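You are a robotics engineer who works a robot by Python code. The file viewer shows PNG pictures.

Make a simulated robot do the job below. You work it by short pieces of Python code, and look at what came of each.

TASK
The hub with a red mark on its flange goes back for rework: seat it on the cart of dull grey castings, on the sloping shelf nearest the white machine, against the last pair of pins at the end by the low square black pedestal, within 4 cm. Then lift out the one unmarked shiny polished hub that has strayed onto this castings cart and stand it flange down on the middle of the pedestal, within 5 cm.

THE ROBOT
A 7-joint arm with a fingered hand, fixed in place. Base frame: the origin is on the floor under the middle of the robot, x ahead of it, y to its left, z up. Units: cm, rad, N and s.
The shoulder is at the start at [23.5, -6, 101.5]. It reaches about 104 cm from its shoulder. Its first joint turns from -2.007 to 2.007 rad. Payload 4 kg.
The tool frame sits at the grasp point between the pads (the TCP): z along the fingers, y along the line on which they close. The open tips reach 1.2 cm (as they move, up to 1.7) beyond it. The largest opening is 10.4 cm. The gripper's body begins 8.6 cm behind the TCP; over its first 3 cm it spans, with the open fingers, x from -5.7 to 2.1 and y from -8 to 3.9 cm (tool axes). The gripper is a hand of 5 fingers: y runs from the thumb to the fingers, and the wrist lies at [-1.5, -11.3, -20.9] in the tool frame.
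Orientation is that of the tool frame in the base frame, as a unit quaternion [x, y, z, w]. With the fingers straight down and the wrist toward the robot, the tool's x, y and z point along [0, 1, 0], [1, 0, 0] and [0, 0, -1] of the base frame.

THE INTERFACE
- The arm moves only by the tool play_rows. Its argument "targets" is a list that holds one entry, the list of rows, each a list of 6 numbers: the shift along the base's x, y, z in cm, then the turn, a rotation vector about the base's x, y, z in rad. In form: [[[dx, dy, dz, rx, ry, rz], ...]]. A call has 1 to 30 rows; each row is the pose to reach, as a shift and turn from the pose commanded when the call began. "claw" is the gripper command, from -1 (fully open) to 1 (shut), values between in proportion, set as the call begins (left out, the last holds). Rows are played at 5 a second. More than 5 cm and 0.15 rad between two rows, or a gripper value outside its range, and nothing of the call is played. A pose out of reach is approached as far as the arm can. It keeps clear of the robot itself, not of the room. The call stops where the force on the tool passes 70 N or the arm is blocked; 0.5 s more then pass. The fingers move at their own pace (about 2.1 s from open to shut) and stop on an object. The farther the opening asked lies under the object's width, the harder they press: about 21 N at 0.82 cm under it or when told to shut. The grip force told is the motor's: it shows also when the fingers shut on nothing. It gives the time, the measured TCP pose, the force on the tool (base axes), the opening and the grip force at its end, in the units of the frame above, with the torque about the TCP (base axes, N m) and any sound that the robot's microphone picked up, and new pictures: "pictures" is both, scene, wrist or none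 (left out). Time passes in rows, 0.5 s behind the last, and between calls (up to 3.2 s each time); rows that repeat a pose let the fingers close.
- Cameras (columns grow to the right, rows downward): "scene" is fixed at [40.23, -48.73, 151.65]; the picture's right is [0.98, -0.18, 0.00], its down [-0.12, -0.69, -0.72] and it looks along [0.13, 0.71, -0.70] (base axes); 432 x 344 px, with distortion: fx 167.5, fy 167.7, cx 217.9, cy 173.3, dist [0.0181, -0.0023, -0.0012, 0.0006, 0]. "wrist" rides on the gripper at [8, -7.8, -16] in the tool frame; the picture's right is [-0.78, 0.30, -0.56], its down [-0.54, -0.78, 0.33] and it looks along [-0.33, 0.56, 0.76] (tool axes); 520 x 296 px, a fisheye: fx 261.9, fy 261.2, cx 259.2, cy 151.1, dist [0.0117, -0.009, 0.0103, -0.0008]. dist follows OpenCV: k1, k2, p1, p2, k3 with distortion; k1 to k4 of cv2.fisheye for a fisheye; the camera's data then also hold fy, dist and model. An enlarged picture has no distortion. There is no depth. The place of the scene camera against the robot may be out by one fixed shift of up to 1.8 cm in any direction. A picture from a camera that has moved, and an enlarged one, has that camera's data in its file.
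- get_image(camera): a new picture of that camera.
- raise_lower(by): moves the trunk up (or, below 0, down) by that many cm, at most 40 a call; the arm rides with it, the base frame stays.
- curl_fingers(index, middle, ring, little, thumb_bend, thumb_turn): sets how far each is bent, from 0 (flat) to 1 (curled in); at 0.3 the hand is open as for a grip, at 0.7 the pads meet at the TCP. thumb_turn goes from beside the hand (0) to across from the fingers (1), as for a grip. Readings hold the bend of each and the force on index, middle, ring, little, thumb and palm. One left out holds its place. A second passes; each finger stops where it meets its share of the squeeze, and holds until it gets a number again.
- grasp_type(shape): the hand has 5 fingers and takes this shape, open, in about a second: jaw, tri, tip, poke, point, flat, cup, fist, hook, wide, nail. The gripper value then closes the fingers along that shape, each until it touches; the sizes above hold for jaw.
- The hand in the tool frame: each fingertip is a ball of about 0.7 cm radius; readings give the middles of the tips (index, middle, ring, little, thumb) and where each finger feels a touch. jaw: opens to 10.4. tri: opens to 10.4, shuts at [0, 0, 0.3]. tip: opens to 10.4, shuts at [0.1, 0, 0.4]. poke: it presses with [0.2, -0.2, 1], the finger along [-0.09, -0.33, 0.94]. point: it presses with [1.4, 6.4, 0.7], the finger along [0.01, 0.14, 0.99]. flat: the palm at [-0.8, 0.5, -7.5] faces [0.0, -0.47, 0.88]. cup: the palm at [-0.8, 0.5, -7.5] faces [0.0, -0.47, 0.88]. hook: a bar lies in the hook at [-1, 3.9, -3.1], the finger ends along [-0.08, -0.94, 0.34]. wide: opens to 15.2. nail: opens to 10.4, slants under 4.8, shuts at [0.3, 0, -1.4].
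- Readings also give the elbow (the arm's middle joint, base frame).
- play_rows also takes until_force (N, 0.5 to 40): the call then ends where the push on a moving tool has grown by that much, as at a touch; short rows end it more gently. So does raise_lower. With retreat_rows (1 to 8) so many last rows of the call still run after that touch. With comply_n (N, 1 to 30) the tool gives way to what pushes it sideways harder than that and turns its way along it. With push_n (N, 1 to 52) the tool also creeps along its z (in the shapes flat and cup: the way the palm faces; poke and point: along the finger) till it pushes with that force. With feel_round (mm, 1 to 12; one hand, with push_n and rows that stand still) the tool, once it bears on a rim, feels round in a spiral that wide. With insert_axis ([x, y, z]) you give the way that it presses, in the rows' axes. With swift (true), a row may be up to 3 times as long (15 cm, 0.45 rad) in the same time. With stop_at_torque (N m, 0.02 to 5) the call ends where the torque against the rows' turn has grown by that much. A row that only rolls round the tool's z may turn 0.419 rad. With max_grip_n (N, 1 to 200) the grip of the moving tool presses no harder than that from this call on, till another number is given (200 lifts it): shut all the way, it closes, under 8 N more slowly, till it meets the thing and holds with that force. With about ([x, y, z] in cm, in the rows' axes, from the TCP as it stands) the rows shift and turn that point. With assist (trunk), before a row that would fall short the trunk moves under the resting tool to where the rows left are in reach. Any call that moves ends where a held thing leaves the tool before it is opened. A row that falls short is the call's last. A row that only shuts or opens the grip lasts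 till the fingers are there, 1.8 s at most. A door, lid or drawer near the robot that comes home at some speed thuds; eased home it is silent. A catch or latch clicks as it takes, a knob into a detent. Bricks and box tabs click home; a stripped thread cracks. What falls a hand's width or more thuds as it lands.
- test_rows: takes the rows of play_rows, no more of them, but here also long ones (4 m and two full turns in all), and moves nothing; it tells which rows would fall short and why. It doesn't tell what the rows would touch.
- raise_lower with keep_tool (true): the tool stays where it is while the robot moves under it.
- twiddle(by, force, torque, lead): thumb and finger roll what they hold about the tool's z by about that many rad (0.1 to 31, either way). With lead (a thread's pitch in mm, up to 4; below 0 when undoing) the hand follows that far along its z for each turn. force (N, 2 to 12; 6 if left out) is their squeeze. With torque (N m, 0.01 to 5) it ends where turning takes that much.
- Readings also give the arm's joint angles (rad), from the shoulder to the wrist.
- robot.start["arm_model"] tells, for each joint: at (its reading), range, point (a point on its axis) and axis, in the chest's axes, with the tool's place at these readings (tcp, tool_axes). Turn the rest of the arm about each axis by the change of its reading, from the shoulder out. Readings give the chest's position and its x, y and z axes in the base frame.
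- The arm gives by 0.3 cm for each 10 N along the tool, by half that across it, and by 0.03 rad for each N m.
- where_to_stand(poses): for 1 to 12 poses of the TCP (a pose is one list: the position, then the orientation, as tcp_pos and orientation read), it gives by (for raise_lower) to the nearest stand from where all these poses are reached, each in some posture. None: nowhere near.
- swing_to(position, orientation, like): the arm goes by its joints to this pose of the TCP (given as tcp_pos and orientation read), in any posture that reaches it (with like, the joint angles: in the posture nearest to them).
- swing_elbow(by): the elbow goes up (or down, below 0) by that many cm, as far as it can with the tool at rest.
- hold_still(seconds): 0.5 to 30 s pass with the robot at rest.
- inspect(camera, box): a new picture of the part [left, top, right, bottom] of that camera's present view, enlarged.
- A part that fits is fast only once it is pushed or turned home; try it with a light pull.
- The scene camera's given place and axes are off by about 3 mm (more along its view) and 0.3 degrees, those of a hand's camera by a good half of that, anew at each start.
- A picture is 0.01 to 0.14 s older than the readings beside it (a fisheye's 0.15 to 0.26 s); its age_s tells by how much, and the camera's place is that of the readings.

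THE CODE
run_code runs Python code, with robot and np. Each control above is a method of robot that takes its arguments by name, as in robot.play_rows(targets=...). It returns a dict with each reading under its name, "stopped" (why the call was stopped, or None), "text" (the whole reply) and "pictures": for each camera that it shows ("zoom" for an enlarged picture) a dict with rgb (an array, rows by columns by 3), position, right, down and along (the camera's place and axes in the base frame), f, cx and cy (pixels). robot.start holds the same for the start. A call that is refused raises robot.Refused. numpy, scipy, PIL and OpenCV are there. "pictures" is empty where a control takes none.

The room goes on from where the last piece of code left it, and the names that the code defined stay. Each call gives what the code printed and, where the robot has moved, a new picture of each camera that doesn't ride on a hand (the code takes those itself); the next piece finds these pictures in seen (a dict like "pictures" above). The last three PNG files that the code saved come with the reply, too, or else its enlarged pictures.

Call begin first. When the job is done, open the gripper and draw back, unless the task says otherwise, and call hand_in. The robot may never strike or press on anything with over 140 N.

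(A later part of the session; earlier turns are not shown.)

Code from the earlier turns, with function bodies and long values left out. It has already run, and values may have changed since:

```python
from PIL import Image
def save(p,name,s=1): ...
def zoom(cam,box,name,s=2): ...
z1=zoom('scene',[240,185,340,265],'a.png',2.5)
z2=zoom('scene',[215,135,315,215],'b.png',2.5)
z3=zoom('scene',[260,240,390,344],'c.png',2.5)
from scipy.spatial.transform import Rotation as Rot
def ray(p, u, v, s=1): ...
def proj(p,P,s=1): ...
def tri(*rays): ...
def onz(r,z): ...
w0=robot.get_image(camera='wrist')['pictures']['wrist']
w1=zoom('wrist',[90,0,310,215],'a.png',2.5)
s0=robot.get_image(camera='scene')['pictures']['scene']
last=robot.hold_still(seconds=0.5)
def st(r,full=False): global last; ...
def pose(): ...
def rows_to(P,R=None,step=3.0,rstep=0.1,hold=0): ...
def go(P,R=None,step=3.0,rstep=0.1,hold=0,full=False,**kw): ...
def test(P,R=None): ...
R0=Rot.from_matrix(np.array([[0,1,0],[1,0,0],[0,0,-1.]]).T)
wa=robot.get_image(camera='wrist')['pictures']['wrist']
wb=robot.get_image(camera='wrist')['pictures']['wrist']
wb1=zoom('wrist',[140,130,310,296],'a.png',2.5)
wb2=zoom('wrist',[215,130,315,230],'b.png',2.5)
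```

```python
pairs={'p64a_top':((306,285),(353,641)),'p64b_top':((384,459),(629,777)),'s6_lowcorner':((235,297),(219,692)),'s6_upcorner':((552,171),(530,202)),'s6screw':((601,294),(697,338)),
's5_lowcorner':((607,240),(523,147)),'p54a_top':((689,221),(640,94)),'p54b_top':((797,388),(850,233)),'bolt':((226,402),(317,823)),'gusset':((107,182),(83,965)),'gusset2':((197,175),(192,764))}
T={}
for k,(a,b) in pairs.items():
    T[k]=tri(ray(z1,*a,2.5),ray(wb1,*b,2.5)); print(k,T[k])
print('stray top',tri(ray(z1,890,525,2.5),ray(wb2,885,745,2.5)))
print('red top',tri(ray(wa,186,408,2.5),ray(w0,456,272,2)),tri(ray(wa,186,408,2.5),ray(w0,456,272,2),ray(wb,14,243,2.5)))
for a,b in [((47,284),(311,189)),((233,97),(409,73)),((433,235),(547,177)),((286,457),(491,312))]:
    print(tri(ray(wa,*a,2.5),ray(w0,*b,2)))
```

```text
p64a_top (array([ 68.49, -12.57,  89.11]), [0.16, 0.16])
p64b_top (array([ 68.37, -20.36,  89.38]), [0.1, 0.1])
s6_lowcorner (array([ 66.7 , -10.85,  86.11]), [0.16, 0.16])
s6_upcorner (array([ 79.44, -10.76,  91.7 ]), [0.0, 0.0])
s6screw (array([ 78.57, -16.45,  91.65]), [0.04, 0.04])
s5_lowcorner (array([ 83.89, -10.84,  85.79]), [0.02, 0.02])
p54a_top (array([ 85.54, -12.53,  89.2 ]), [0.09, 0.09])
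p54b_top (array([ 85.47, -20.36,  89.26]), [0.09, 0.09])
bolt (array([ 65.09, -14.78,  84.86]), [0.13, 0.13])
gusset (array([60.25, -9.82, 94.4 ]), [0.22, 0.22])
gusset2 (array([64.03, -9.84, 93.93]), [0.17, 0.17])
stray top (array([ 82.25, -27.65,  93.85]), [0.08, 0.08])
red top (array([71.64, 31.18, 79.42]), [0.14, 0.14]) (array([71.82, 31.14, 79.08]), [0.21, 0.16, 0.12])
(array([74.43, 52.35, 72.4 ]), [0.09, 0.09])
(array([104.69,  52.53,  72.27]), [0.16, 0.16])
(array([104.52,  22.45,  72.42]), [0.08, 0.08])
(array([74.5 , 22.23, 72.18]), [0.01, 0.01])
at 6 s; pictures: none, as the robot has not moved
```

```python
am=robot.start['arm_model']
AT=np.array(am['at']);RG=np.array(am['range']);PT=np.array(am['point']);AX=np.array(am['axis']);AX/=np.linalg.norm(AX,axis=1)[:,None]
TA=np.array(am['tool_axes']).T
def fk(q,chest=None):
    if chest is None: chest=np.array(last['chest position'])
    R=np.eye(3);t=np.zeros(3);pts=[]
    for i in range(7):
        pts.append(R@PT[i]+t+chest)
        Ri=Rot.from_rotvec(AX[i]*(q[i]-AT[i])).as_matrix()
        t=t+R@(PT[i]-Ri@PT[i]);R=R@Ri
    return R@np.array(am['tcp'])+t+chest,Rot.from_matrix(R@TA),np.array(pts)
p,R_,pts=fk(last['joint angles']);print(p,R_.as_quat(),pts)
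from scipy.optimize import least_squares
def ik(P,R,q0,chest=None,w=0.3):
    mid=RG.mean(1);half=(RG[:,1]-RG[:,0])/2
    def f(q):
        p,Rq,_=fk(q,chest)
        return np.r_[p-P,30*(Rq*R.inv()).as_rotvec(),w*((q-mid)/half)**3,0.1*(q-q0)]
    s=least_squares(f,np.clip(q0,RG[:,0]+.01,RG[:,1]-.01),bounds=(RG[:,0],RG[:,1]))
    return s.x,np.linalg.norm(s.fun[:6])
def Rtool(yaw=0,tilt=0):
    # yaw about the tool's own axis (deg, from R0, about base z), then tilt like the shelf
    return Rot.from_euler('y',-tilt,degrees=True)*Rot.from_euler('z',yaw,degrees=True)*R0
print(Rtool(0,24).as_matrix())
for name,P,R in [('here',[66,-11,118],R0),('red',[72,31,76],Rtool(0)),('red30',[72,31,76],Rtool(30)),('place',[72,-16.5,93],Rtool(0,24)),('place30',[72,-16.5,93],Rtool(30,24)),('place-30',[72,-16.5,93],Rtool(-30,24)),
   ('stray90',[83,-27.6,92],Rtool(90,24)),('stray-90',[83,-27.6,92],Rtool(-90,24)),('ped90',[89.5,37,78],Rtool(90)),('ped-90',[89.5,37,78],Rtool(-90)),('ped0',[89.5,37,78],Rtool(0))]:
    for q0 in ([0,0.5,0,1.8,0,0.5,0],[0,0.5,0,1.8,2.5,-0.7,-2.5]):
        q,e=ik(np.array(P,float),R,np.array(q0,float)); pts=fk(q)[2]; print(name,q,round(e,2),'elbow',pts[3],'wrist',pts[5])
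```

```text
[ 66.67 -11.67 115.69] [ 0.71  0.71  0.   -0.  ] [[ 23.49  -6.06  91.49]
 [ 23.48  -6.07 101.49]
 [ 20.69  -8.85 113.59]
 [ 18.09 -15.45 142.69]
 [ 30.76 -15.29 143.3 ]
 [ 55.35 -13.22 136.63]
 [ 59.55 -13.21 131.03]]
[[ 0.    0.91  0.41]
 [ 1.    0.    0.  ]
 [ 0.    0.41 -0.91]]
here [ 0.11 -0.23 -0.07  2.03  0.15  0.71 -0.27] 0.0 elbow [ 17.76  -5.72 143.7 ] wrist [ 54.66 -12.5  138.92]
here [-0.7  -0.31 -0.69  2.03  2.85 -0.73 -3.  ] 0.38 elbow [ 17.35 -14.59 142.77] wrist [ 54.9  -12.17 138.93]
red [-1.26  0.89 -0.66  1.95  0.48 -0.01  0.44] 0.0 elbow [ 36.36  26.49 125.75] wrist [60.65 29.5  96.92]
red [-0.44  0.81  0.42  1.95  1.35 -0.69 -0.84] 0.0 elbow [ 52.88   9.52 128.07] wrist [60.66 29.51 96.92]
red30 [-0.69  0.74 -0.05  2.01  0.21 -0.25 -0.07] 0.0 elbow [ 47.88  13.92 130.11] wrist [62.92 24.03 96.92]
red30 [-1.18  0.88 -0.67  2.01  2.32  0.41 -1.92] 0.01 elbow [ 39.08  24.87 126.26] wrist [62.93 24.03 96.93]
place [ 0.38  0.27 -0.01  2.52 -0.51 -0.74  0.2 ] 0.01 elbow [ 37.46 -11.66 141.33] wrist [ 53.13 -18.   107.5 ]
place [-0.63  0.57 -1.18  2.52  2.38  1.06 -2.41] 0.01 elbow [ 45.17   5.04 136.42] wrist [ 53.14 -18.01 107.51]
place30 [ 0.51  0.31  0.01  2.4  -1.16 -0.78  0.23] 0.0 elbow [ 37.93 -14.12 140.74] wrist [ 55.2  -23.47 108.42]
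place30 [-0.07  0.37 -0.65  2.4   1.97  0.99 -2.8 ] 0.01 elbow [ 41.92  -7.18 139.87] wrist [ 55.21 -23.48 108.43]
place-30 [ 0.06  0.25 -0.15  2.54  0.18 -0.67  0.21] 0.01 elbow [ 37.58  -7.54 141.65] wrist [ 53.84 -12.12 107.81]
place-30 [-0.96  0.86 -1.45  2.54  2.54  0.87 -1.73] 0.01 elbow [ 45.41  18.24 128.73] wrist [ 53.84 -12.13 107.82]
stray90 [ 1.23  1.05  1.19  1.56 -0.24  0.92 -1.97] 0.0 elbow [ 39.33 -40.19 121.43] wrist [ 75.86 -38.94 111.73]
stray90 [ 0.86  0.73  0.46  1.56  0.55  1.   -2.54] 0.0 elbow [ 44.91 -28.41 130.73] wrist [ 75.86 -38.94 111.73]
stray-90 [-0.59  0.8  -1.1   1.96  0.54  0.24  1.06] 0.0 elbow [ 51.92   8.55 129.62] wrist [ 73.12 -16.25 110.5 ]
stray-90 [ 0.02  0.5  -0.23  1.96  1.91 -0.48 -0.55] 0.0 elbow [ 47.34  -7.5  136.74] wrist [ 73.13 -16.25 110.51]
ped90 [-0.16  1.25  0.68  0.96 -0.04  0.77 -1.21] 0.0 elbow [ 63.7    3.04 112.12] wrist [90.99 25.66 98.92]
ped90 [-0.56  1.17 -0.27  0.96  1.05  0.98 -1.69] 0.0 elbow [ 58.44  14.44 114.57] wrist [90.99 25.66 98.93]
ped-90 [-0.75  1.51 -0.48  0.2  -0.03  1.77  2.19] 3.18 elbow [ 55.96  21.46 100.4 ] wrist [84.84 45.85 99.32]
ped-90 [-0.65  1.52  0.52  0.2   2.13 -1.83 -0.86] 3.18 elbow [ 56.    21.41 100.39] wrist [84.85 45.85 99.32]
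ped0 [-0.93  1.07 -0.51  1.29  0.01  0.35  0.77] 0.0 elbow [ 48.23  23.89 118.92] wrist [78.15 35.5  98.92]
ped0 [-0.45  1.04  0.36  1.29  1.85 -0.65 -1.57] 0.0 elbow [ 57.45  11.82 119.92] wrist [78.16 35.5  98.93]
at 6 s; pictures: none, as the robot has not moved
```

```python
go([66,5,120],R0)
q,e=ik(np.array([70,10,120.]),R0,np.array([-0.3,0,0,1.9,0,0.6,0]));print(q,e)
r=st(robot.swing_to(position=[70,10,120],orientation=list(R0.as_quat()),like=list(q)),True)
```

```text
stopped: None | time_s: 7.9 | tcp_pos: [65.99, 4.9, 120.08] | orientation: [0.709, 0.705, -0.001, 0.0] | wrist_force: [-0.3, 0.3, 0.0] | wrist_torque: [-0.01, 0.0, 0.0] | grip_width: 10.38 | grasp_force: 0.0 | joint angles: [-0.859, -0.246, -0.442, 1.965, 2.67, -0.841, -2.522] | elbow: [20.61, -12.3, 143.42] 
[-0.3  -0.08  0.08  1.85 -0.31  0.8   0.54] 0.0023513545202668166
time_s: 13.2
tcp_pos: [69.98, 10.02, 119.98]
orientation: [0.708, 0.707, -0.001, -0.002]
wrist_force: [0.1, -0.4, 0.2]
wrist_torque: [-0.02, 0.03, 0.02]
grip_width: 10.39
grasp_force: 0.0
shape: jaw
bend: [0.3, 0.3, 0.3, 0.3, 0.3, 0.97]
finger forces: [0.0, 0.0, 0.0, 0.0, 0.1, 0.0]
fingertips: [[0.61, 5.88, 0.29], [-1.08, 5.91, 0.36], [-2.79, 5.9, 0.06], [-4.22, 5.66, -1.92], [0.0, -5.82, 0.23]]
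joint angles: [-0.234, -0.089, 0.147, 1.845, -0.302, 0.803, 0.532]
elbow: [23.55, -5.23, 144.27]
trunk travel left (down, up): [-55.0, 36.0]
chest position: [23.51, 0.01, 101.51]
chest axes: [[1.0, 0.0, -0.0008], [0.0, 1.0, 0.0001], [0.0008, -0.0001, 1.0]]
at 13 s; pictures: scene
```

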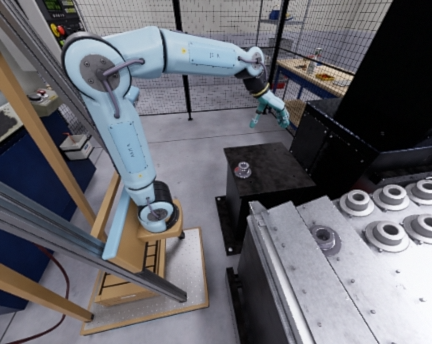

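```python
go([72,-36,112],R0)
robot.hold_still(seconds=0.5)
wc=robot.get_image(camera='wrist')['pictures']['wrist']; save(wc,'a.png',2.5)
wc1=zoom('wrist',[40,40,270,270],'b.png',2.5)
```

```text
stopped: None | time_s: 16.9 | tcp_pos: [71.96, -36.01, 111.96] | orientation: [0.707, 0.707, 0.002, 0.002] | wrist_force: [-0.3, -0.1, -0.2] | wrist_torque: [0.01, -0.02, -0.01] | grip_width: 10.39 | grasp_force: 0.0 | joint angles: [0.154, 0.227, -0.654, 1.74, 0.785, 0.864, -1.18] | elbow: [35.71, -10.42, 142.17]
at 17 s; pictures: scene, a.png, b.png
```

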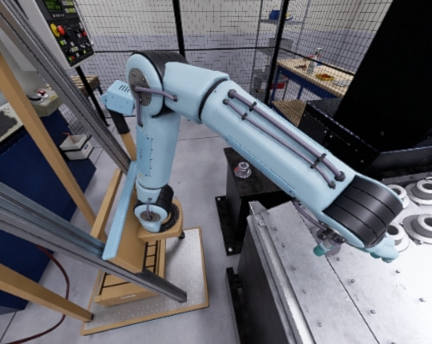

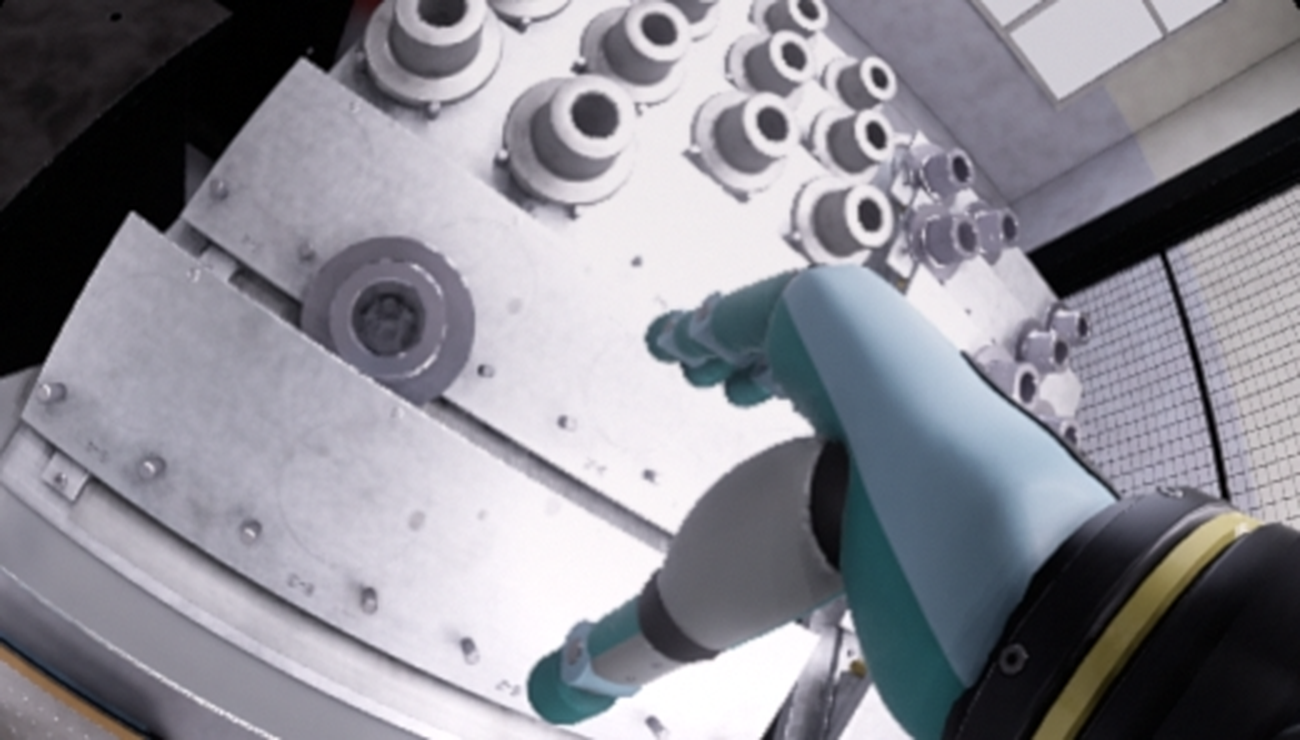

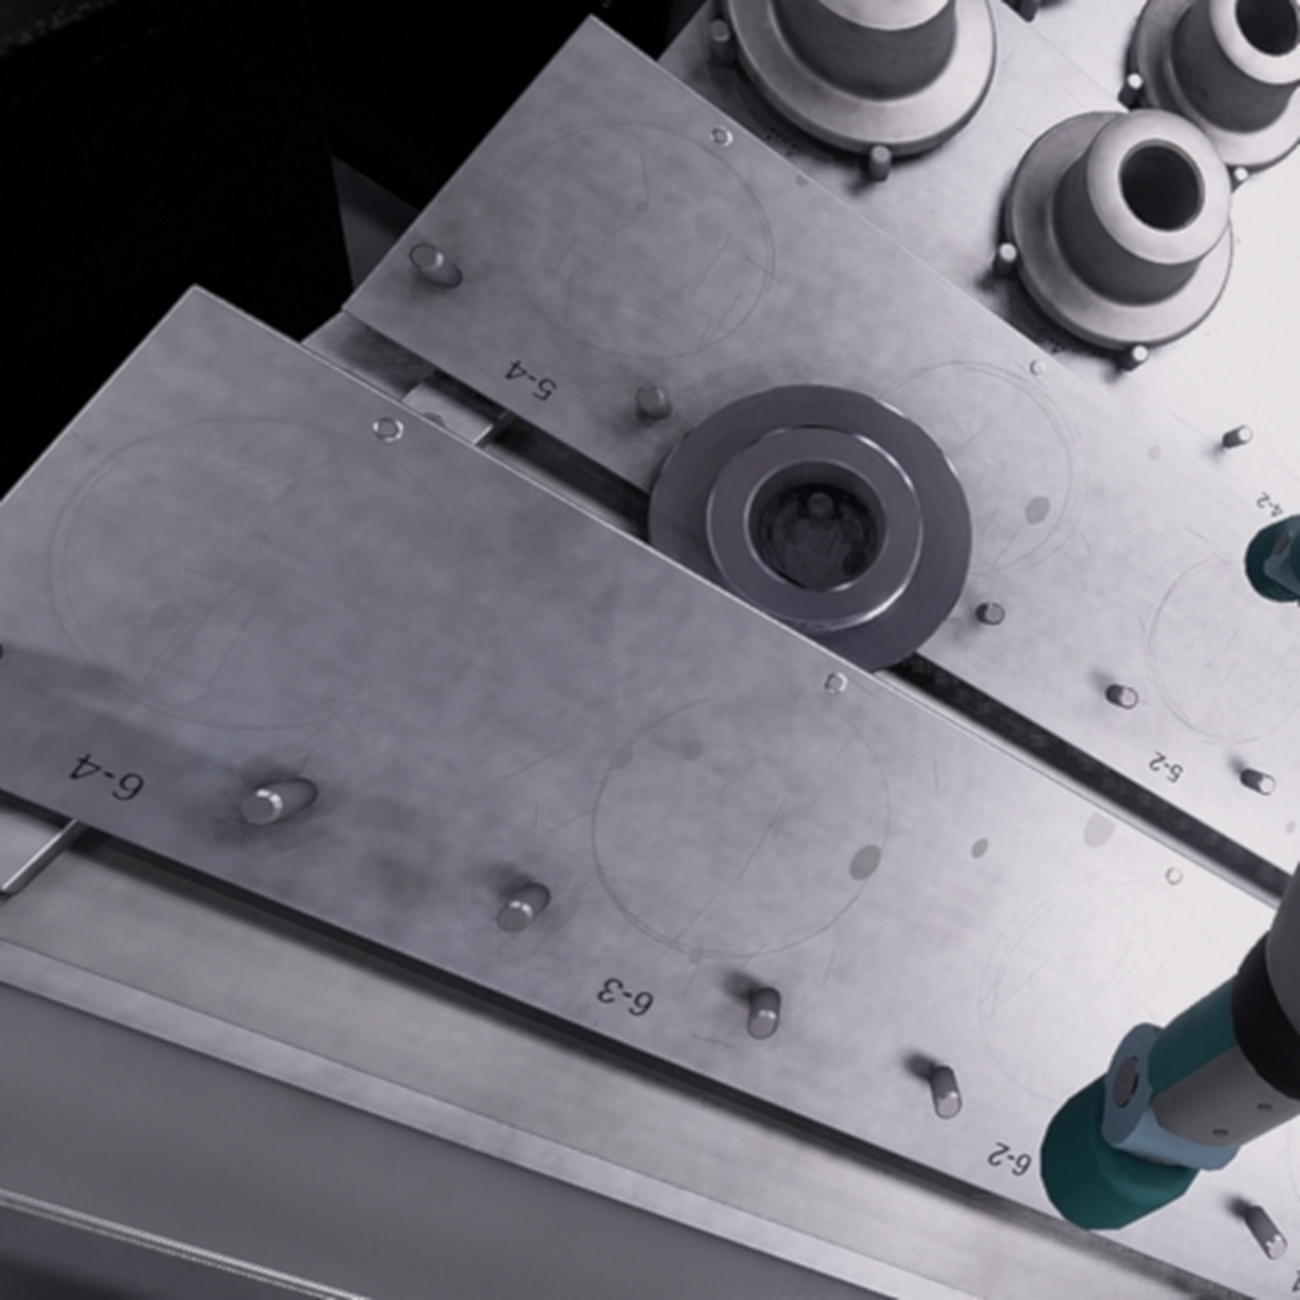

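```python
wc2=zoom('wrist',[260,0,450,190],'a.png',2.5)
wc3=zoom('wrist',[0,120,130,250],'b.png',2.5)
test([84,-27,114],Rtool(80,10))
```

```text
every row is in reach
fingertips at the last pose, as now bent (base frame): [[84.5, -21.2, 113.8], [86.2, -21.4, 114.0], [87.8, -21.7, 114.7], [88.9, -22.1, 116.8], [83.1, -32.8, 113.7]]
at 17 s; pictures: scene, a.png, b.png
```

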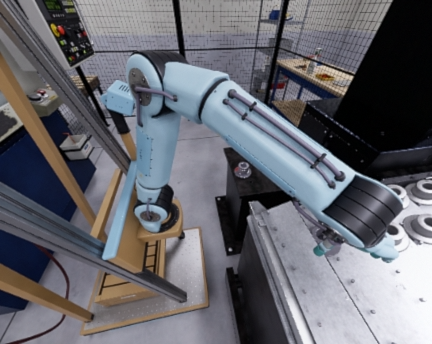

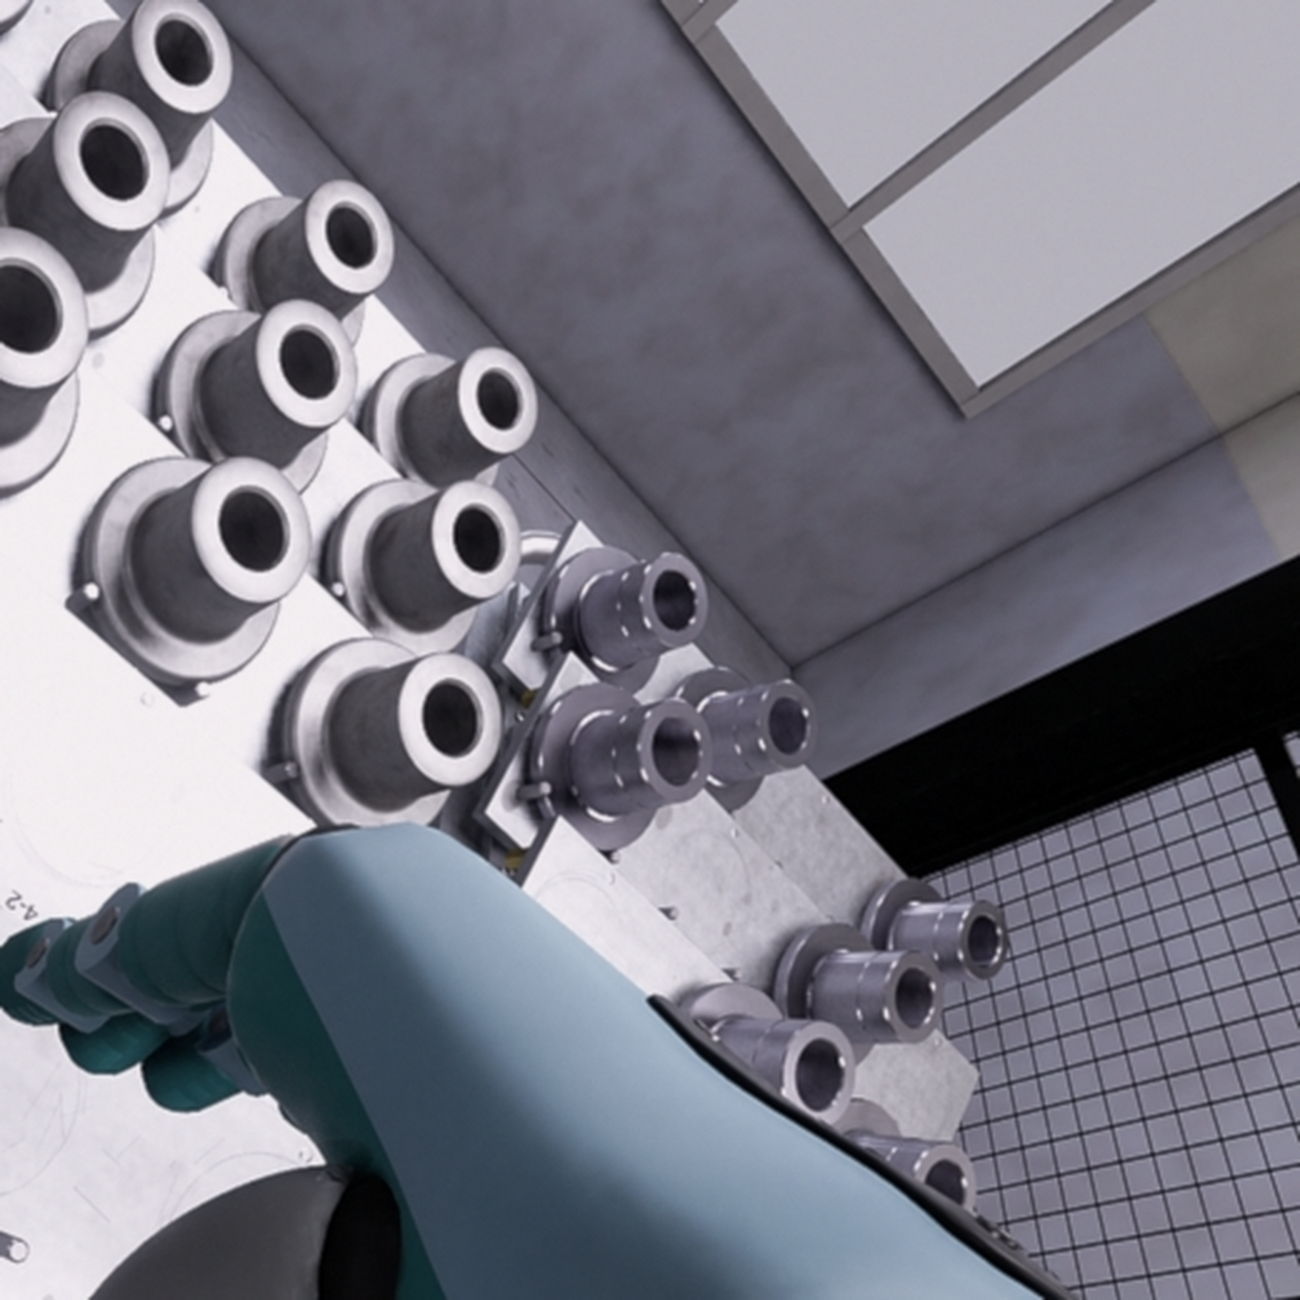

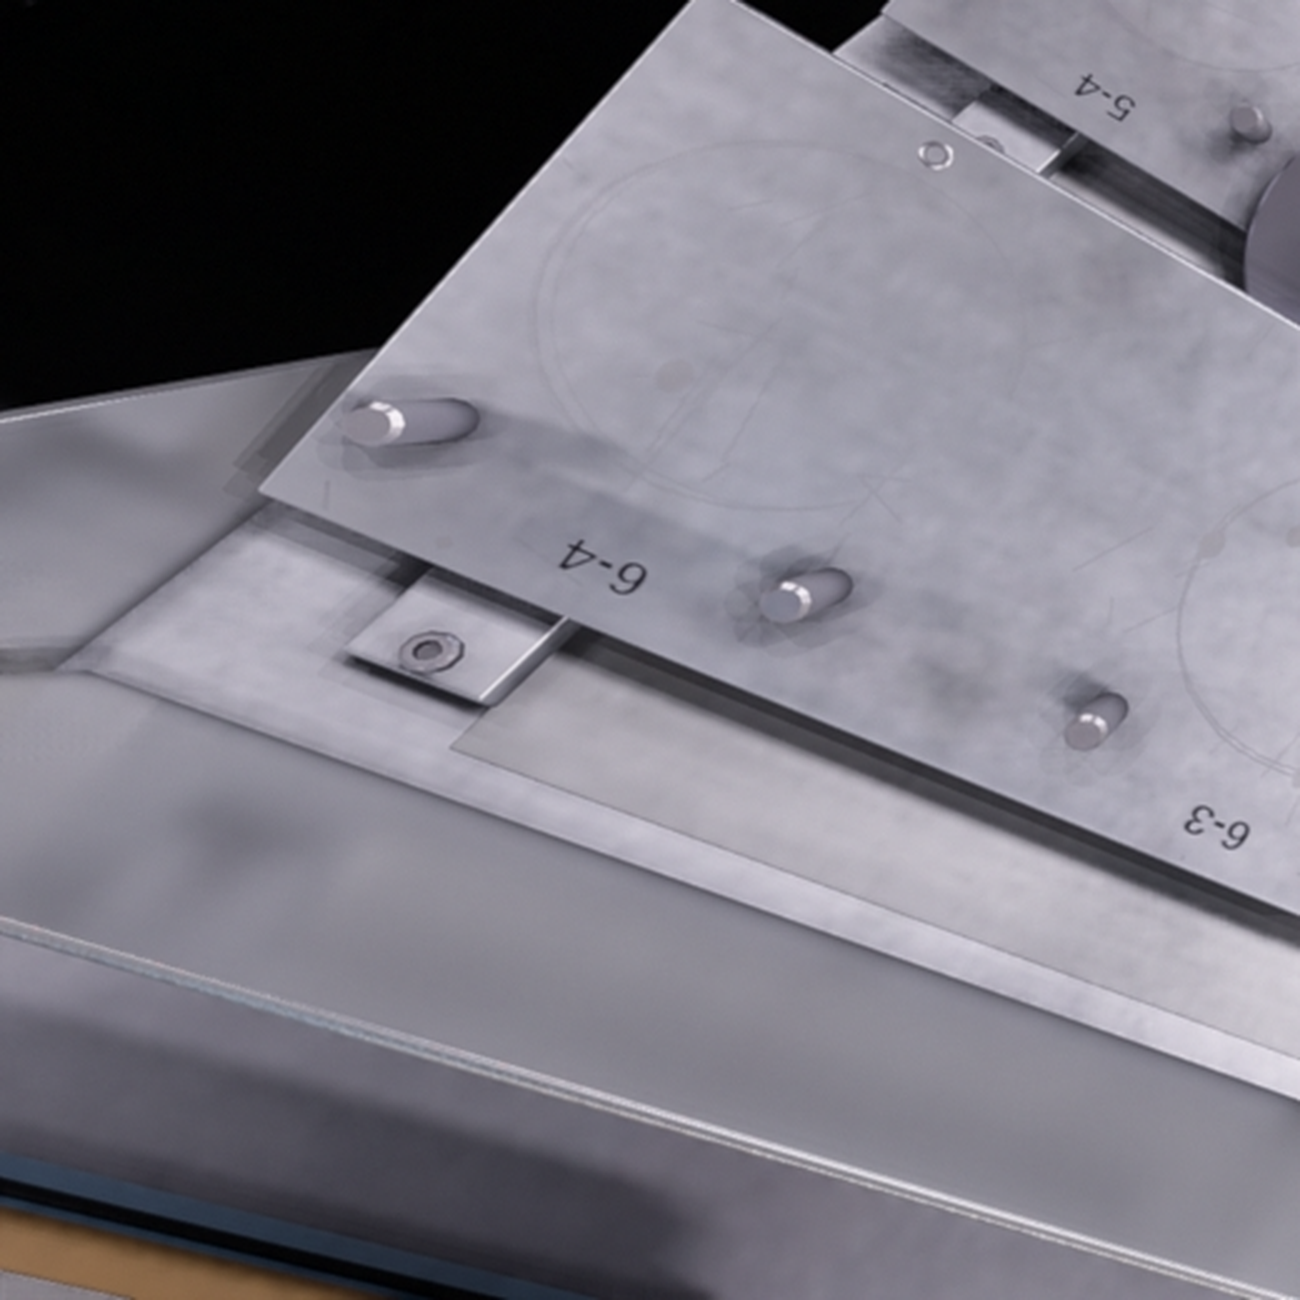

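```python
obs={
'p64a_top':[(z1,306,285,2.5),(wb1,353,641,2.5),(wc3,367,425,2.5)],
'p64b_top':[(z1,384,459,2.5),(wb1,629,777,2.5),(wc3,783,604,2.5),(wc1,259,808,2.5)],
's6_lowcorner':[(z1,235,297,2.5),(wb1,219,692,2.5),(wc3,260,489,2.5)],
's6_upcorner':[(z1,552,171,2.5),(wb1,530,202,2.5),(wc1,194,287,2.5)],
's6screw':[(z1,601,294,2.5),(wb1,697,338,2.5),(wc1,388,429,2.5),(wc3,935,155,2.5)],
's6screw2':[(z1,821,668,2.5),(wc1,835,683,2.5),(z3,476,68,2.5)],
's6screw3':[(wc1,1174,876,2.5),(z3,718,476,2.5)],
's5_lowcorner':[(z1,607,240,2.5),(wb1,523,147,2.5),(wc1,343,308,2.5)],
's5_upcorner':[(z1,927,114,2.5),(wc1,591,15,2.5)],
's5screw':[(z1,995,230,2.5),(wc1,721,136,2.5)],
'p54a_top':[(z1,689,221,2.5),(wb1,640,94,2.5),(wc1,425,259,2.5)],
'p54b_top':[(z1,797,388,2.5),(wb1,850,233,2.5),(wc1,650,399,2.5)],
'p53a_top':[(z1,905,553,2.5),(wc1,819,503,2.5)],
'p53b_top':[(z1,1050,778,2.5),(wc1,993,613,2.5)],
'p63a_top':[(z1,464,638,2.5),(wc1,515,915,2.5)],
'bolt':[(z1,226,402,2.5),(wb1,317,823,2.5),(wc3,428,650,2.5)],
'spot':[(wb1,504,563,2.5),(wc3,675,375,2.5)],
'h1':[(z2,258,202,2.5),(w1,527,663,2.5),(wa,47,284,2.5)],
'h2':[(z2,650,158,2.5),(w1,765,373,2.5),(wa,233,97,2.5)],
'h3':[(z2,850,439,2.5),(w1,1103,649,2.5),(wa,433,235,2.5),(wb,297,115,2.5)],
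'h4':[(z2,388,501,2.5),(w1,973,961,2.5),(wa,286,457,2.5),(wb,113,312,2.5)],
'redtop':[(z2,313,323,2.5),(w1,894,875,2.5),(wa,186,408,2.5)],
'straytop':[(z1,890,525,2.5),(wb2,885,745,2.5),(wc1,815,526,2.5)],
}
scn=[id(x) for x in (z1,z2,z3,s0)]
def isscene(p): return abs(p['position'][2]-151.65)<0.05 and abs(p['position'][0]-40.23)<0.05
def bundle(obs):
    keys=list(obs)
    RY={k:[(isscene(p),)+ray(p,u,v,s)+(np.array([p['right'],p['down'],p['along']]).T,) for p,u,v,s in obs[k]] for k in keys}
    def corr(x,sc,o,d,Rc):
        if sc: return o+x[:3],Rot.from_rotvec(x[3:6]).apply(d)
        return o+Rc@x[6:9],Rot.from_rotvec(Rc@x[9:12]).apply(d)
    def f(x):
        res=[]
        for k in keys:
            rs=[corr(x,*r) for r in RY[k]]
            P,_=tri(*rs)
            for o,d in rs: res+=list(np.cross(P-o,d)/np.linalg.norm(P-o)/0.0015)
        return np.r_[res,x[:3]/1.1,x[3:6]/0.005,x[6:9]/0.2,x[9:12]/0.003]
    s=least_squares(f,np.zeros(12),loss='soft_l1')
    return s.x,{k:tri(*[corr(s.x,*r) for r in RY[k]]) for k in keys}
X,T=bundle(obs)
print(X[:3],np.degrees(X[3:6]),X[6:9],np.degrees(X[9:]))
for k in T: 
    w=[ray(*o) for o in obs[k] if not isscene(o[0])]
    print(k,T[k], tri(*w)[0] if len(w)>1 else '')
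```

```text
[0.27 2.18 0.5 ] [-0.14 -0.04  0.08] [ 0.02  0.03 -0.  ] [ 0.12 -0.07 -0.14]
p64a_top (array([ 67.72, -11.9 ,  92.07]), [0.09, 0.03, 0.07]) [ 67.71 -11.87  92.15]
p64b_top (array([ 67.74, -19.28,  92.02]), [0.02, 0.01, 0.02, 0.0]) [ 67.75 -19.28  92.01]
s6_lowcorner (array([ 66.1 , -10.3 ,  89.13]), [0.03, 0.04, 0.06]) [ 66.14 -10.3   89.17]
s6_upcorner (array([ 78.07, -10.21,  94.57]), [0.04, 0.07, 0.03]) [ 78.1  -10.25  94.53]
s6screw (array([ 77.4 , -15.57,  94.31]), [0.03, 0.04, 0.04, 0.02]) [ 77.43 -15.61  94.3 ]
s6screw2 (array([ 77.47, -29.45,  94.18]), [0.03, 0.03, 0.03]) 
s6screw3 (array([ 77.44, -43.34,  94.31]), [0.0, 0.0]) 
s5_lowcorner (array([ 82.3 , -10.28,  88.99]), [0.06, 0.1, 0.12]) [ 82.26 -10.31  89.12]
s5_upcorner (array([95.09, -9.73, 93.77]), [0.02, 0.02]) 
s5screw (array([ 93.87, -15.43,  94.05]), [0.01, 0.01]) 
p54a_top (array([ 83.88, -11.88,  92.11]), [0.03, 0.03, 0.0]) [ 83.89 -11.93  92.09]
p54b_top (array([ 84.  , -19.28,  91.92]), [0.02, 0.04, 0.02]) [ 83.98 -19.33  91.93]
p53a_top (array([ 84.18, -25.64,  91.77]), [0.01, 0.01]) 
p53b_top (array([ 84.1 , -33.14,  91.86]), [0.02, 0.02]) 
p63a_top (array([ 67.85, -25.72,  91.76]), [0.02, 0.02]) 
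bolt (array([ 64.61, -14.01,  87.81]), [0.05, 0.03, 0.05]) [ 64.65 -14.    87.91]
spot (array([ 71.05, -14.41,  91.35]), [0.04, 0.04]) [ 71.07 -14.42  91.35]
h1 (array([74.39, 52.44, 72.23]), [0.05, 0.09, 0.12]) [74.4  52.34 72.35]
h2 (array([104.59,  52.62,  72.18]), [0.07, 0.16, 0.1]) [104.52  52.38  72.39]
h3 (array([104.54,  22.43,  72.29]), [0.08, 0.16, 0.11, 0.26]) [104.67  22.24  72.16]
h4 (array([74.39, 22.24, 72.37]), [0.16, 0.16, 0.03, 0.29]) [74.52 22.14 72.09]
redtop (array([71.45, 31.1 , 79.6 ]), [0.02, 0.04, 0.05]) [71.5  31.03 79.54]
straytop (array([ 81.04, -26.21,  96.11]), [0.07, 0.03, 0.04]) [ 80.98 -26.24  96.11]
at 17 s; pictures: none, as the robot has not moved
```

```python
def cray(p,u,v,s=1):
    o,d=ray(p,u,v,s); Rc=np.array([p['right'],p['down'],p['along']]).T
    if isscene(p): return o+X[:3],Rot.from_rotvec(X[3:6]).apply(d)
    return o+Rc@X[6:9],Rot.from_rotvec(Rc@X[9:12]).apply(d)
def cproj(p,P,s=1):
    Rc=np.array([p['right'],p['down'],p['along']]).T; q=dict(p)
    if isscene(p): dp=X[:3];Rr=Rot.from_rotvec(X[3:6])
    else: dp=Rc@X[6:9];Rr=Rot.from_rotvec(Rc@X[9:12])
    q['position']=np.array(p['position'])+dp
    for k in('right','down','along'): q[k]=Rr.apply(np.array(p[k]))
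    return proj(q,P,s)
def onplane(r,P,n):
    o,d=r; return o+d*((np.array(P)-o)@n)/(d@n)
SL=24.4; U=np.array([np.cos(np.radians(SL)),0,np.sin(np.radians(SL))]); N=np.array([-U[2],0,U[0]]); Y=np.array([0,1.,0]); Z=np.array([0,0,1.])
O6=np.array([66.1,0,89.13]); O5=np.array([82.3,0,89.05])
def circ(p,pts,P,n,s=2.5):
    Q=np.array([onplane(cray(p,u,v,s),P,n) for u,v in pts])
    a=np.cross(Y,n);a/=np.linalg.norm(a);b=np.cross(n,a)
    xy=np.c_[(Q-P)@a,(Q-P)@b]
    c=np.linalg.lstsq(np.c_[2*xy,np.ones(len(xy))],(xy**2).sum(1),rcond=None)[0]
    rr=np.sqrt(c[2]+c[0]**2+c[1]**2)
    return P+a*c[0]+b*c[1],round(rr,2),np.round(np.linalg.norm(xy-c[:2],axis=1)-rr,2)
top=T['straytop'][0]
print('outer',circ(wc1,[(707,520),(815,427),(922,525),(830,630)],top,N))
print('bore',circ(wc1,[(749,525),(815,462),(882,527),(818,590)],top,N))
print('flange',circ(wc1,[(649,520),(810,386),(972,535),(905,658),(700,420)],O5+0.8*N,N))
rt=T['redtop'][0]
print('r outer',circ(z2,[(258,323),(313,288),(368,323),(315,359)],rt,Z))
print('r bore',circ(z2,[(279,323),(313,301),(349,323),(315,346)],rt,Z))
print('r flange',circ(z2,[(214,392),(395,395),(305,456),(240,345)],np.array([0,0,73.1]),Z))
print('r outer',circ(w1,[(839,872),(890,819),(949,880),(898,933)],rt,Z))
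print('r flange',circ(w1,[(754,905),(835,821),(860,1006),(935,935)],np.array([0,0,73.1]),Z))
from PIL import ImageDraw
def ring(c,n,r,k=72):
    a=np.cross(Y,n);a/=np.linalg.norm(a);b=np.cross(n,a);t=np.linspace(0,2*np.pi,k)
    return c+r*(np.outer(np.cos(t),a)+np.outer(np.sin(t),b))
def overlay(p,curves,name,s=2.5):
    im=Image.fromarray(p['rgb']);im=im.resize((int(im.width*s),int(im.height*s)),Image.LANCZOS);d=ImageDraw.Draw(im)
    for c in curves:
        for u,v in cproj(p,c,s): d.ellipse([u-1.5,v-1.5,u+1.5,v+1.5],fill=(0,255,0))
    im.save(name)
go([70,-5,114],R0)
go([70,25,98],R0)
wd=robot.get_image(camera='wrist')['pictures']['wrist']; save(wd,'a.png',2.5)
uv=cproj(wd,[71.5,31.1,76])[0];print(uv)
wd1=zoom('wrist',[int(uv[0]-55),int(uv[1]-55),int(uv[0]+55),int(uv[1]+55)],'b.png',2.5)
```

```text
outer (array([ 80.98, -26.35,  96.09]), np.float64(3.25), array([-0.04,  0.04, -0.04,  0.04]))
bore (array([ 81.03, -26.26,  96.11]), np.float64(2.02), array([-0.04,  0.04, -0.04,  0.04]))
flange (array([ 83.7 , -26.25,  90.56]), np.float64(5.64), array([-0.02, -0.03,  0.01, -0.  ,  0.04]))
r outer (array([71.46, 31.15, 79.6 ]), np.float64(3.3), array([ 0.04, -0.04,  0.04, -0.04]))
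r bore (array([71.51, 31.1 , 79.6 ]), np.float64(2.1), array([ 0.03, -0.03,  0.03, -0.03]))
r flange (array([71.81, 31.86, 73.1 ]), np.float64(5.75), array([-0.01, -0.  ,  0.01,  0.01]))
r outer (array([71.52, 31.05, 79.6 ]), np.float64(3.33), array([ 0.01, -0.01,  0.01, -0.01]))
r flange (array([72.06, 30.92, 73.1 ]), np.float64(5.74), array([ 0.01, -0.01, -0.01,  0.01]))
stopped: None | time_s: 20.1 | tcp_pos: [70.02, -5.06, 114.0] | orientation: [0.708, 0.706, 0.0, -0.001] | wrist_force: [0.1, 0.8, 0.4] | wrist_torque: [0.0, 0.04, -0.02] | grip_width: 10.39 | grasp_force: 0.1 | joint angles: [-0.182, -0.136, -0.176, 2.047, -0.044, 0.585, 0.028] | elbow: [21.7, -7.23, 144.08] 
stopped: None | time_s: 23.1 | tcp_pos: [70.11, 25.21, 97.91] | orientation: [0.706, 0.709, -0.001, 0.003] | wrist_force: [-0.1, -0.2, -0.1] | wrist_torque: [-0.02, 0.02, 0.0] | grip_width: 10.39 | grasp_force: 0.1 | joint angles: [-0.527, 0.278, 0.204, 2.032, -1.019, 0.548, 1.524] | elbow: [36.4, 2.41, 141.34] 
[141.32 197.5 ]
at 23 s; pictures: scene, a.png, b.png
```

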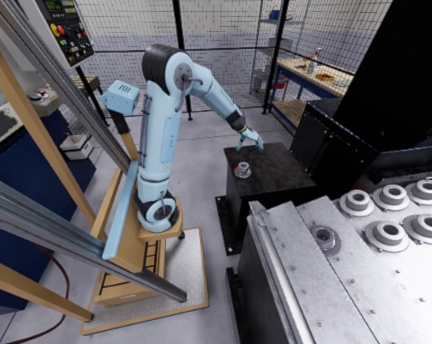

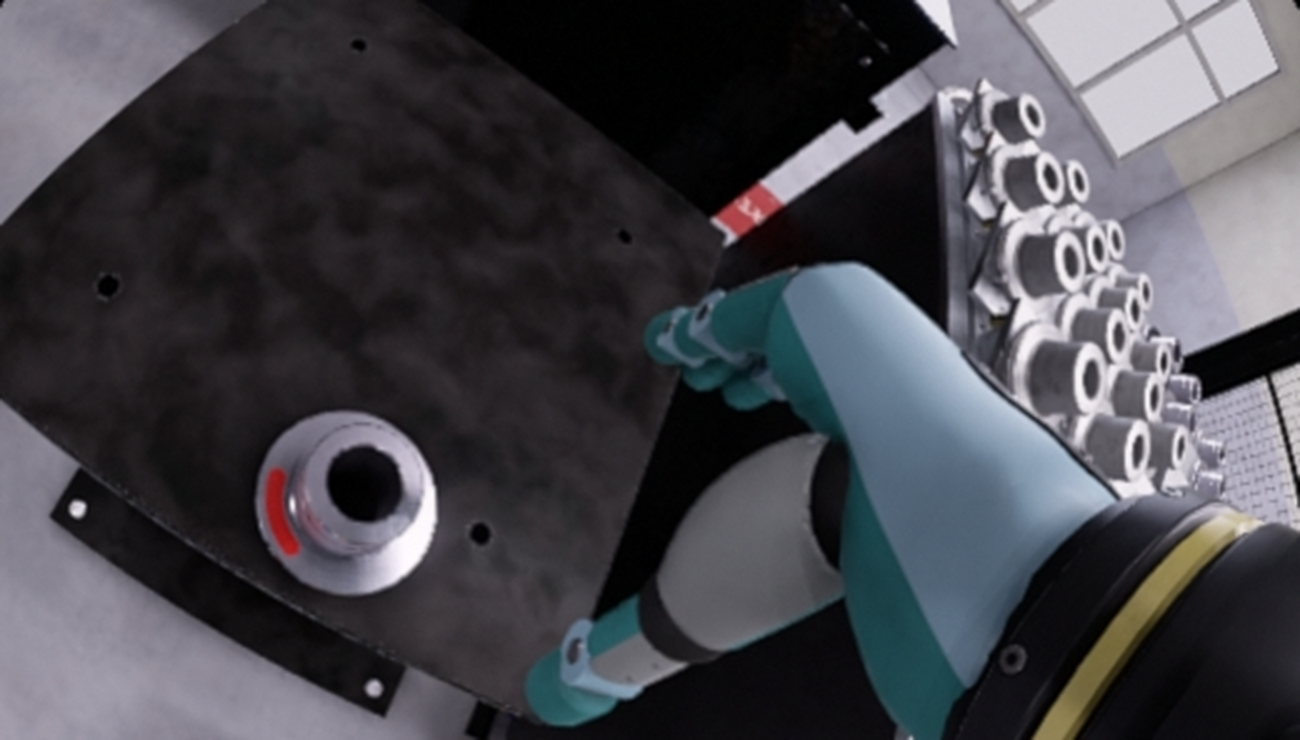

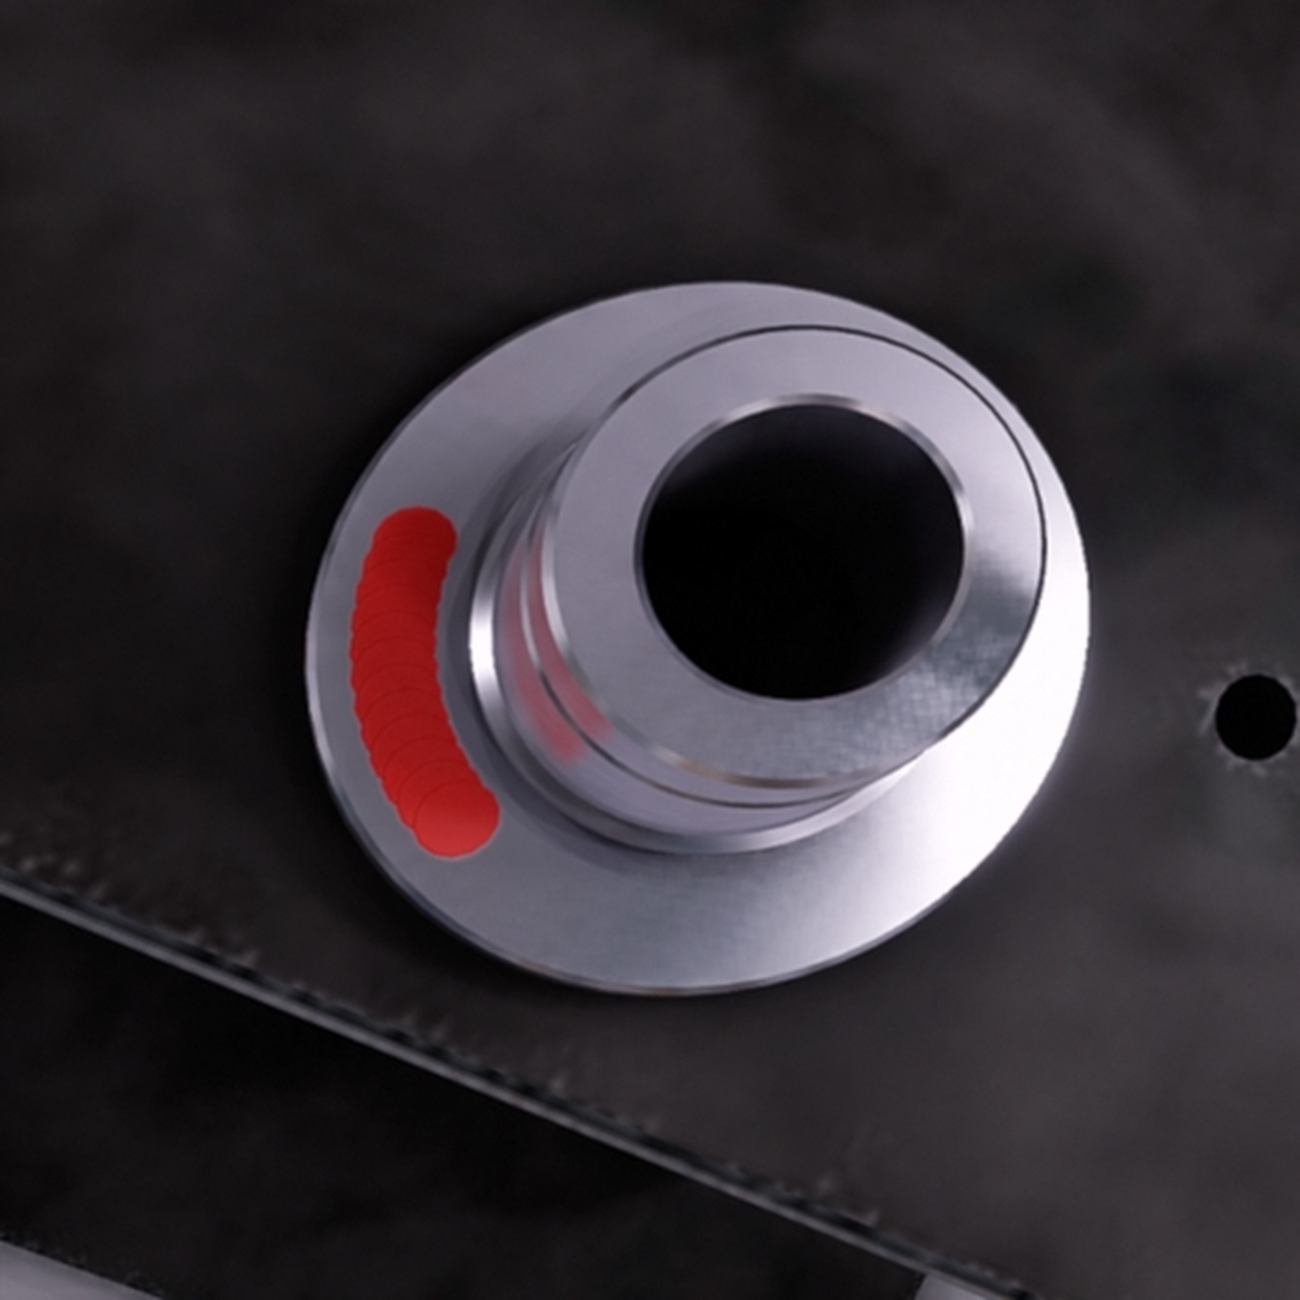

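```python
for z in (79.3,79.6):
  print('r outer',circ(wd1,[(543,570),(810,325),(1047,540),(780,787),(625,395),(945,740)],np.array([0,0,z]),Z))
for z in (73.1,73.5,73.9):
  print('r flange',circ(wd1,[(306,660),(730,282),(1089,610),(660,994),(420,415),(975,868)],np.array([0,0,z]),Z))
  print(circ(z2,[(214,392),(395,395),(305,456),(240,345)],np.array([0,0,z]),Z))
print(tri(cray(wd1,803,549,2.5),cray(z2,313,323,2.5),cray(w1,894,875,2.5)))
for a,b in [((108,286),'h1'),((358,45),'h2'),((624,236),'h3'),((480,533),'h4')]:
    print(tri(cray(wd,*a,2.5),*[cray(*o) for o in obs[b]]))
r=st(robot.grasp_type(shape='tri'),True)
```

```text
r outer (array([71.51, 30.95, 79.3 ]), np.float64(3.32), array([ 0.01,  0.01, -0.01, -0.02, -0.02,  0.02]))
r outer (array([71.43, 30.97, 79.6 ]), np.float64(3.29), array([ 0.01,  0.01, -0.01, -0.02, -0.02,  0.02]))
r flange (array([71.6 , 30.96, 73.1 ]), np.float64(5.75), array([ 0.04,  0.03,  0.01,  0.02, -0.07, -0.03]))
(array([71.81, 31.86, 73.1 ]), np.float64(5.75), array([-0.01, -0.  ,  0.01,  0.01]))
r flange (array([71.5 , 30.99, 73.5 ]), np.float64(5.69), array([ 0.04,  0.03,  0.01,  0.02, -0.07, -0.03]))
(array([71.65, 31.46, 73.5 ]), np.float64(5.72), array([-0.01, -0.  ,  0.01,  0.01]))
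r flange (array([71.41, 31.01, 73.9 ]), np.float64(5.64), array([ 0.04,  0.03,  0.01,  0.02, -0.07, -0.03]))
(array([71.5 , 31.06, 73.9 ]), np.float64(5.69), array([-0.01, -0.  ,  0.01,  0.01]))
(array([71.42, 31.1 , 79.63]), [0.06, 0.02, 0.05])
(array([74.39, 52.46, 72.23]), [0.05, 0.06, 0.08, 0.12])
(array([104.62,  52.64,  72.22]), [0.16, 0.12, 0.11, 0.15])
(array([104.57,  22.44,  72.31]), [0.16, 0.08, 0.12, 0.12, 0.29])
(array([74.42, 22.27, 72.33]), [0.08, 0.17, 0.13, 0.03, 0.3])
time_s: 24.0
tcp_pos: [70.1, 25.22, 97.92]
orientation: [0.706, 0.709, -0.001, 0.002]
wrist_force: [0.1, 0.4, 0.3]
wrist_torque: [-0.01, 0.0, 0.0]
grip_width: 10.23
grasp_force: 0.0
shape: tri
bend: [0.31, 0.3, 0.94, 0.93, 0.3, 0.97]
finger forces: [0.0, 0.1, 0.0, 0.1, 0.0, 0.0]
fingertips: [[0.84, 5.81, 0.29], [-0.92, 5.97, 0.42], [-2.48, -0.73, -5.34], [-3.64, -0.97, -5.66], [0.0, -5.82, 0.23]]
joint angles: [-0.527, 0.278, 0.204, 2.032, -1.021, 0.546, 1.524]
elbow: [36.33, 2.39, 141.15]
trunk travel left (down, up): [-55.0, 36.0]
chest position: [23.53, 0.04, 101.49]
chest axes: [[1.0, 0.0, -0.0009], [0.0, 1.0, -0.0002], [0.0009, 0.0002, 1.0]]
at 24 s; pictures: scene
```

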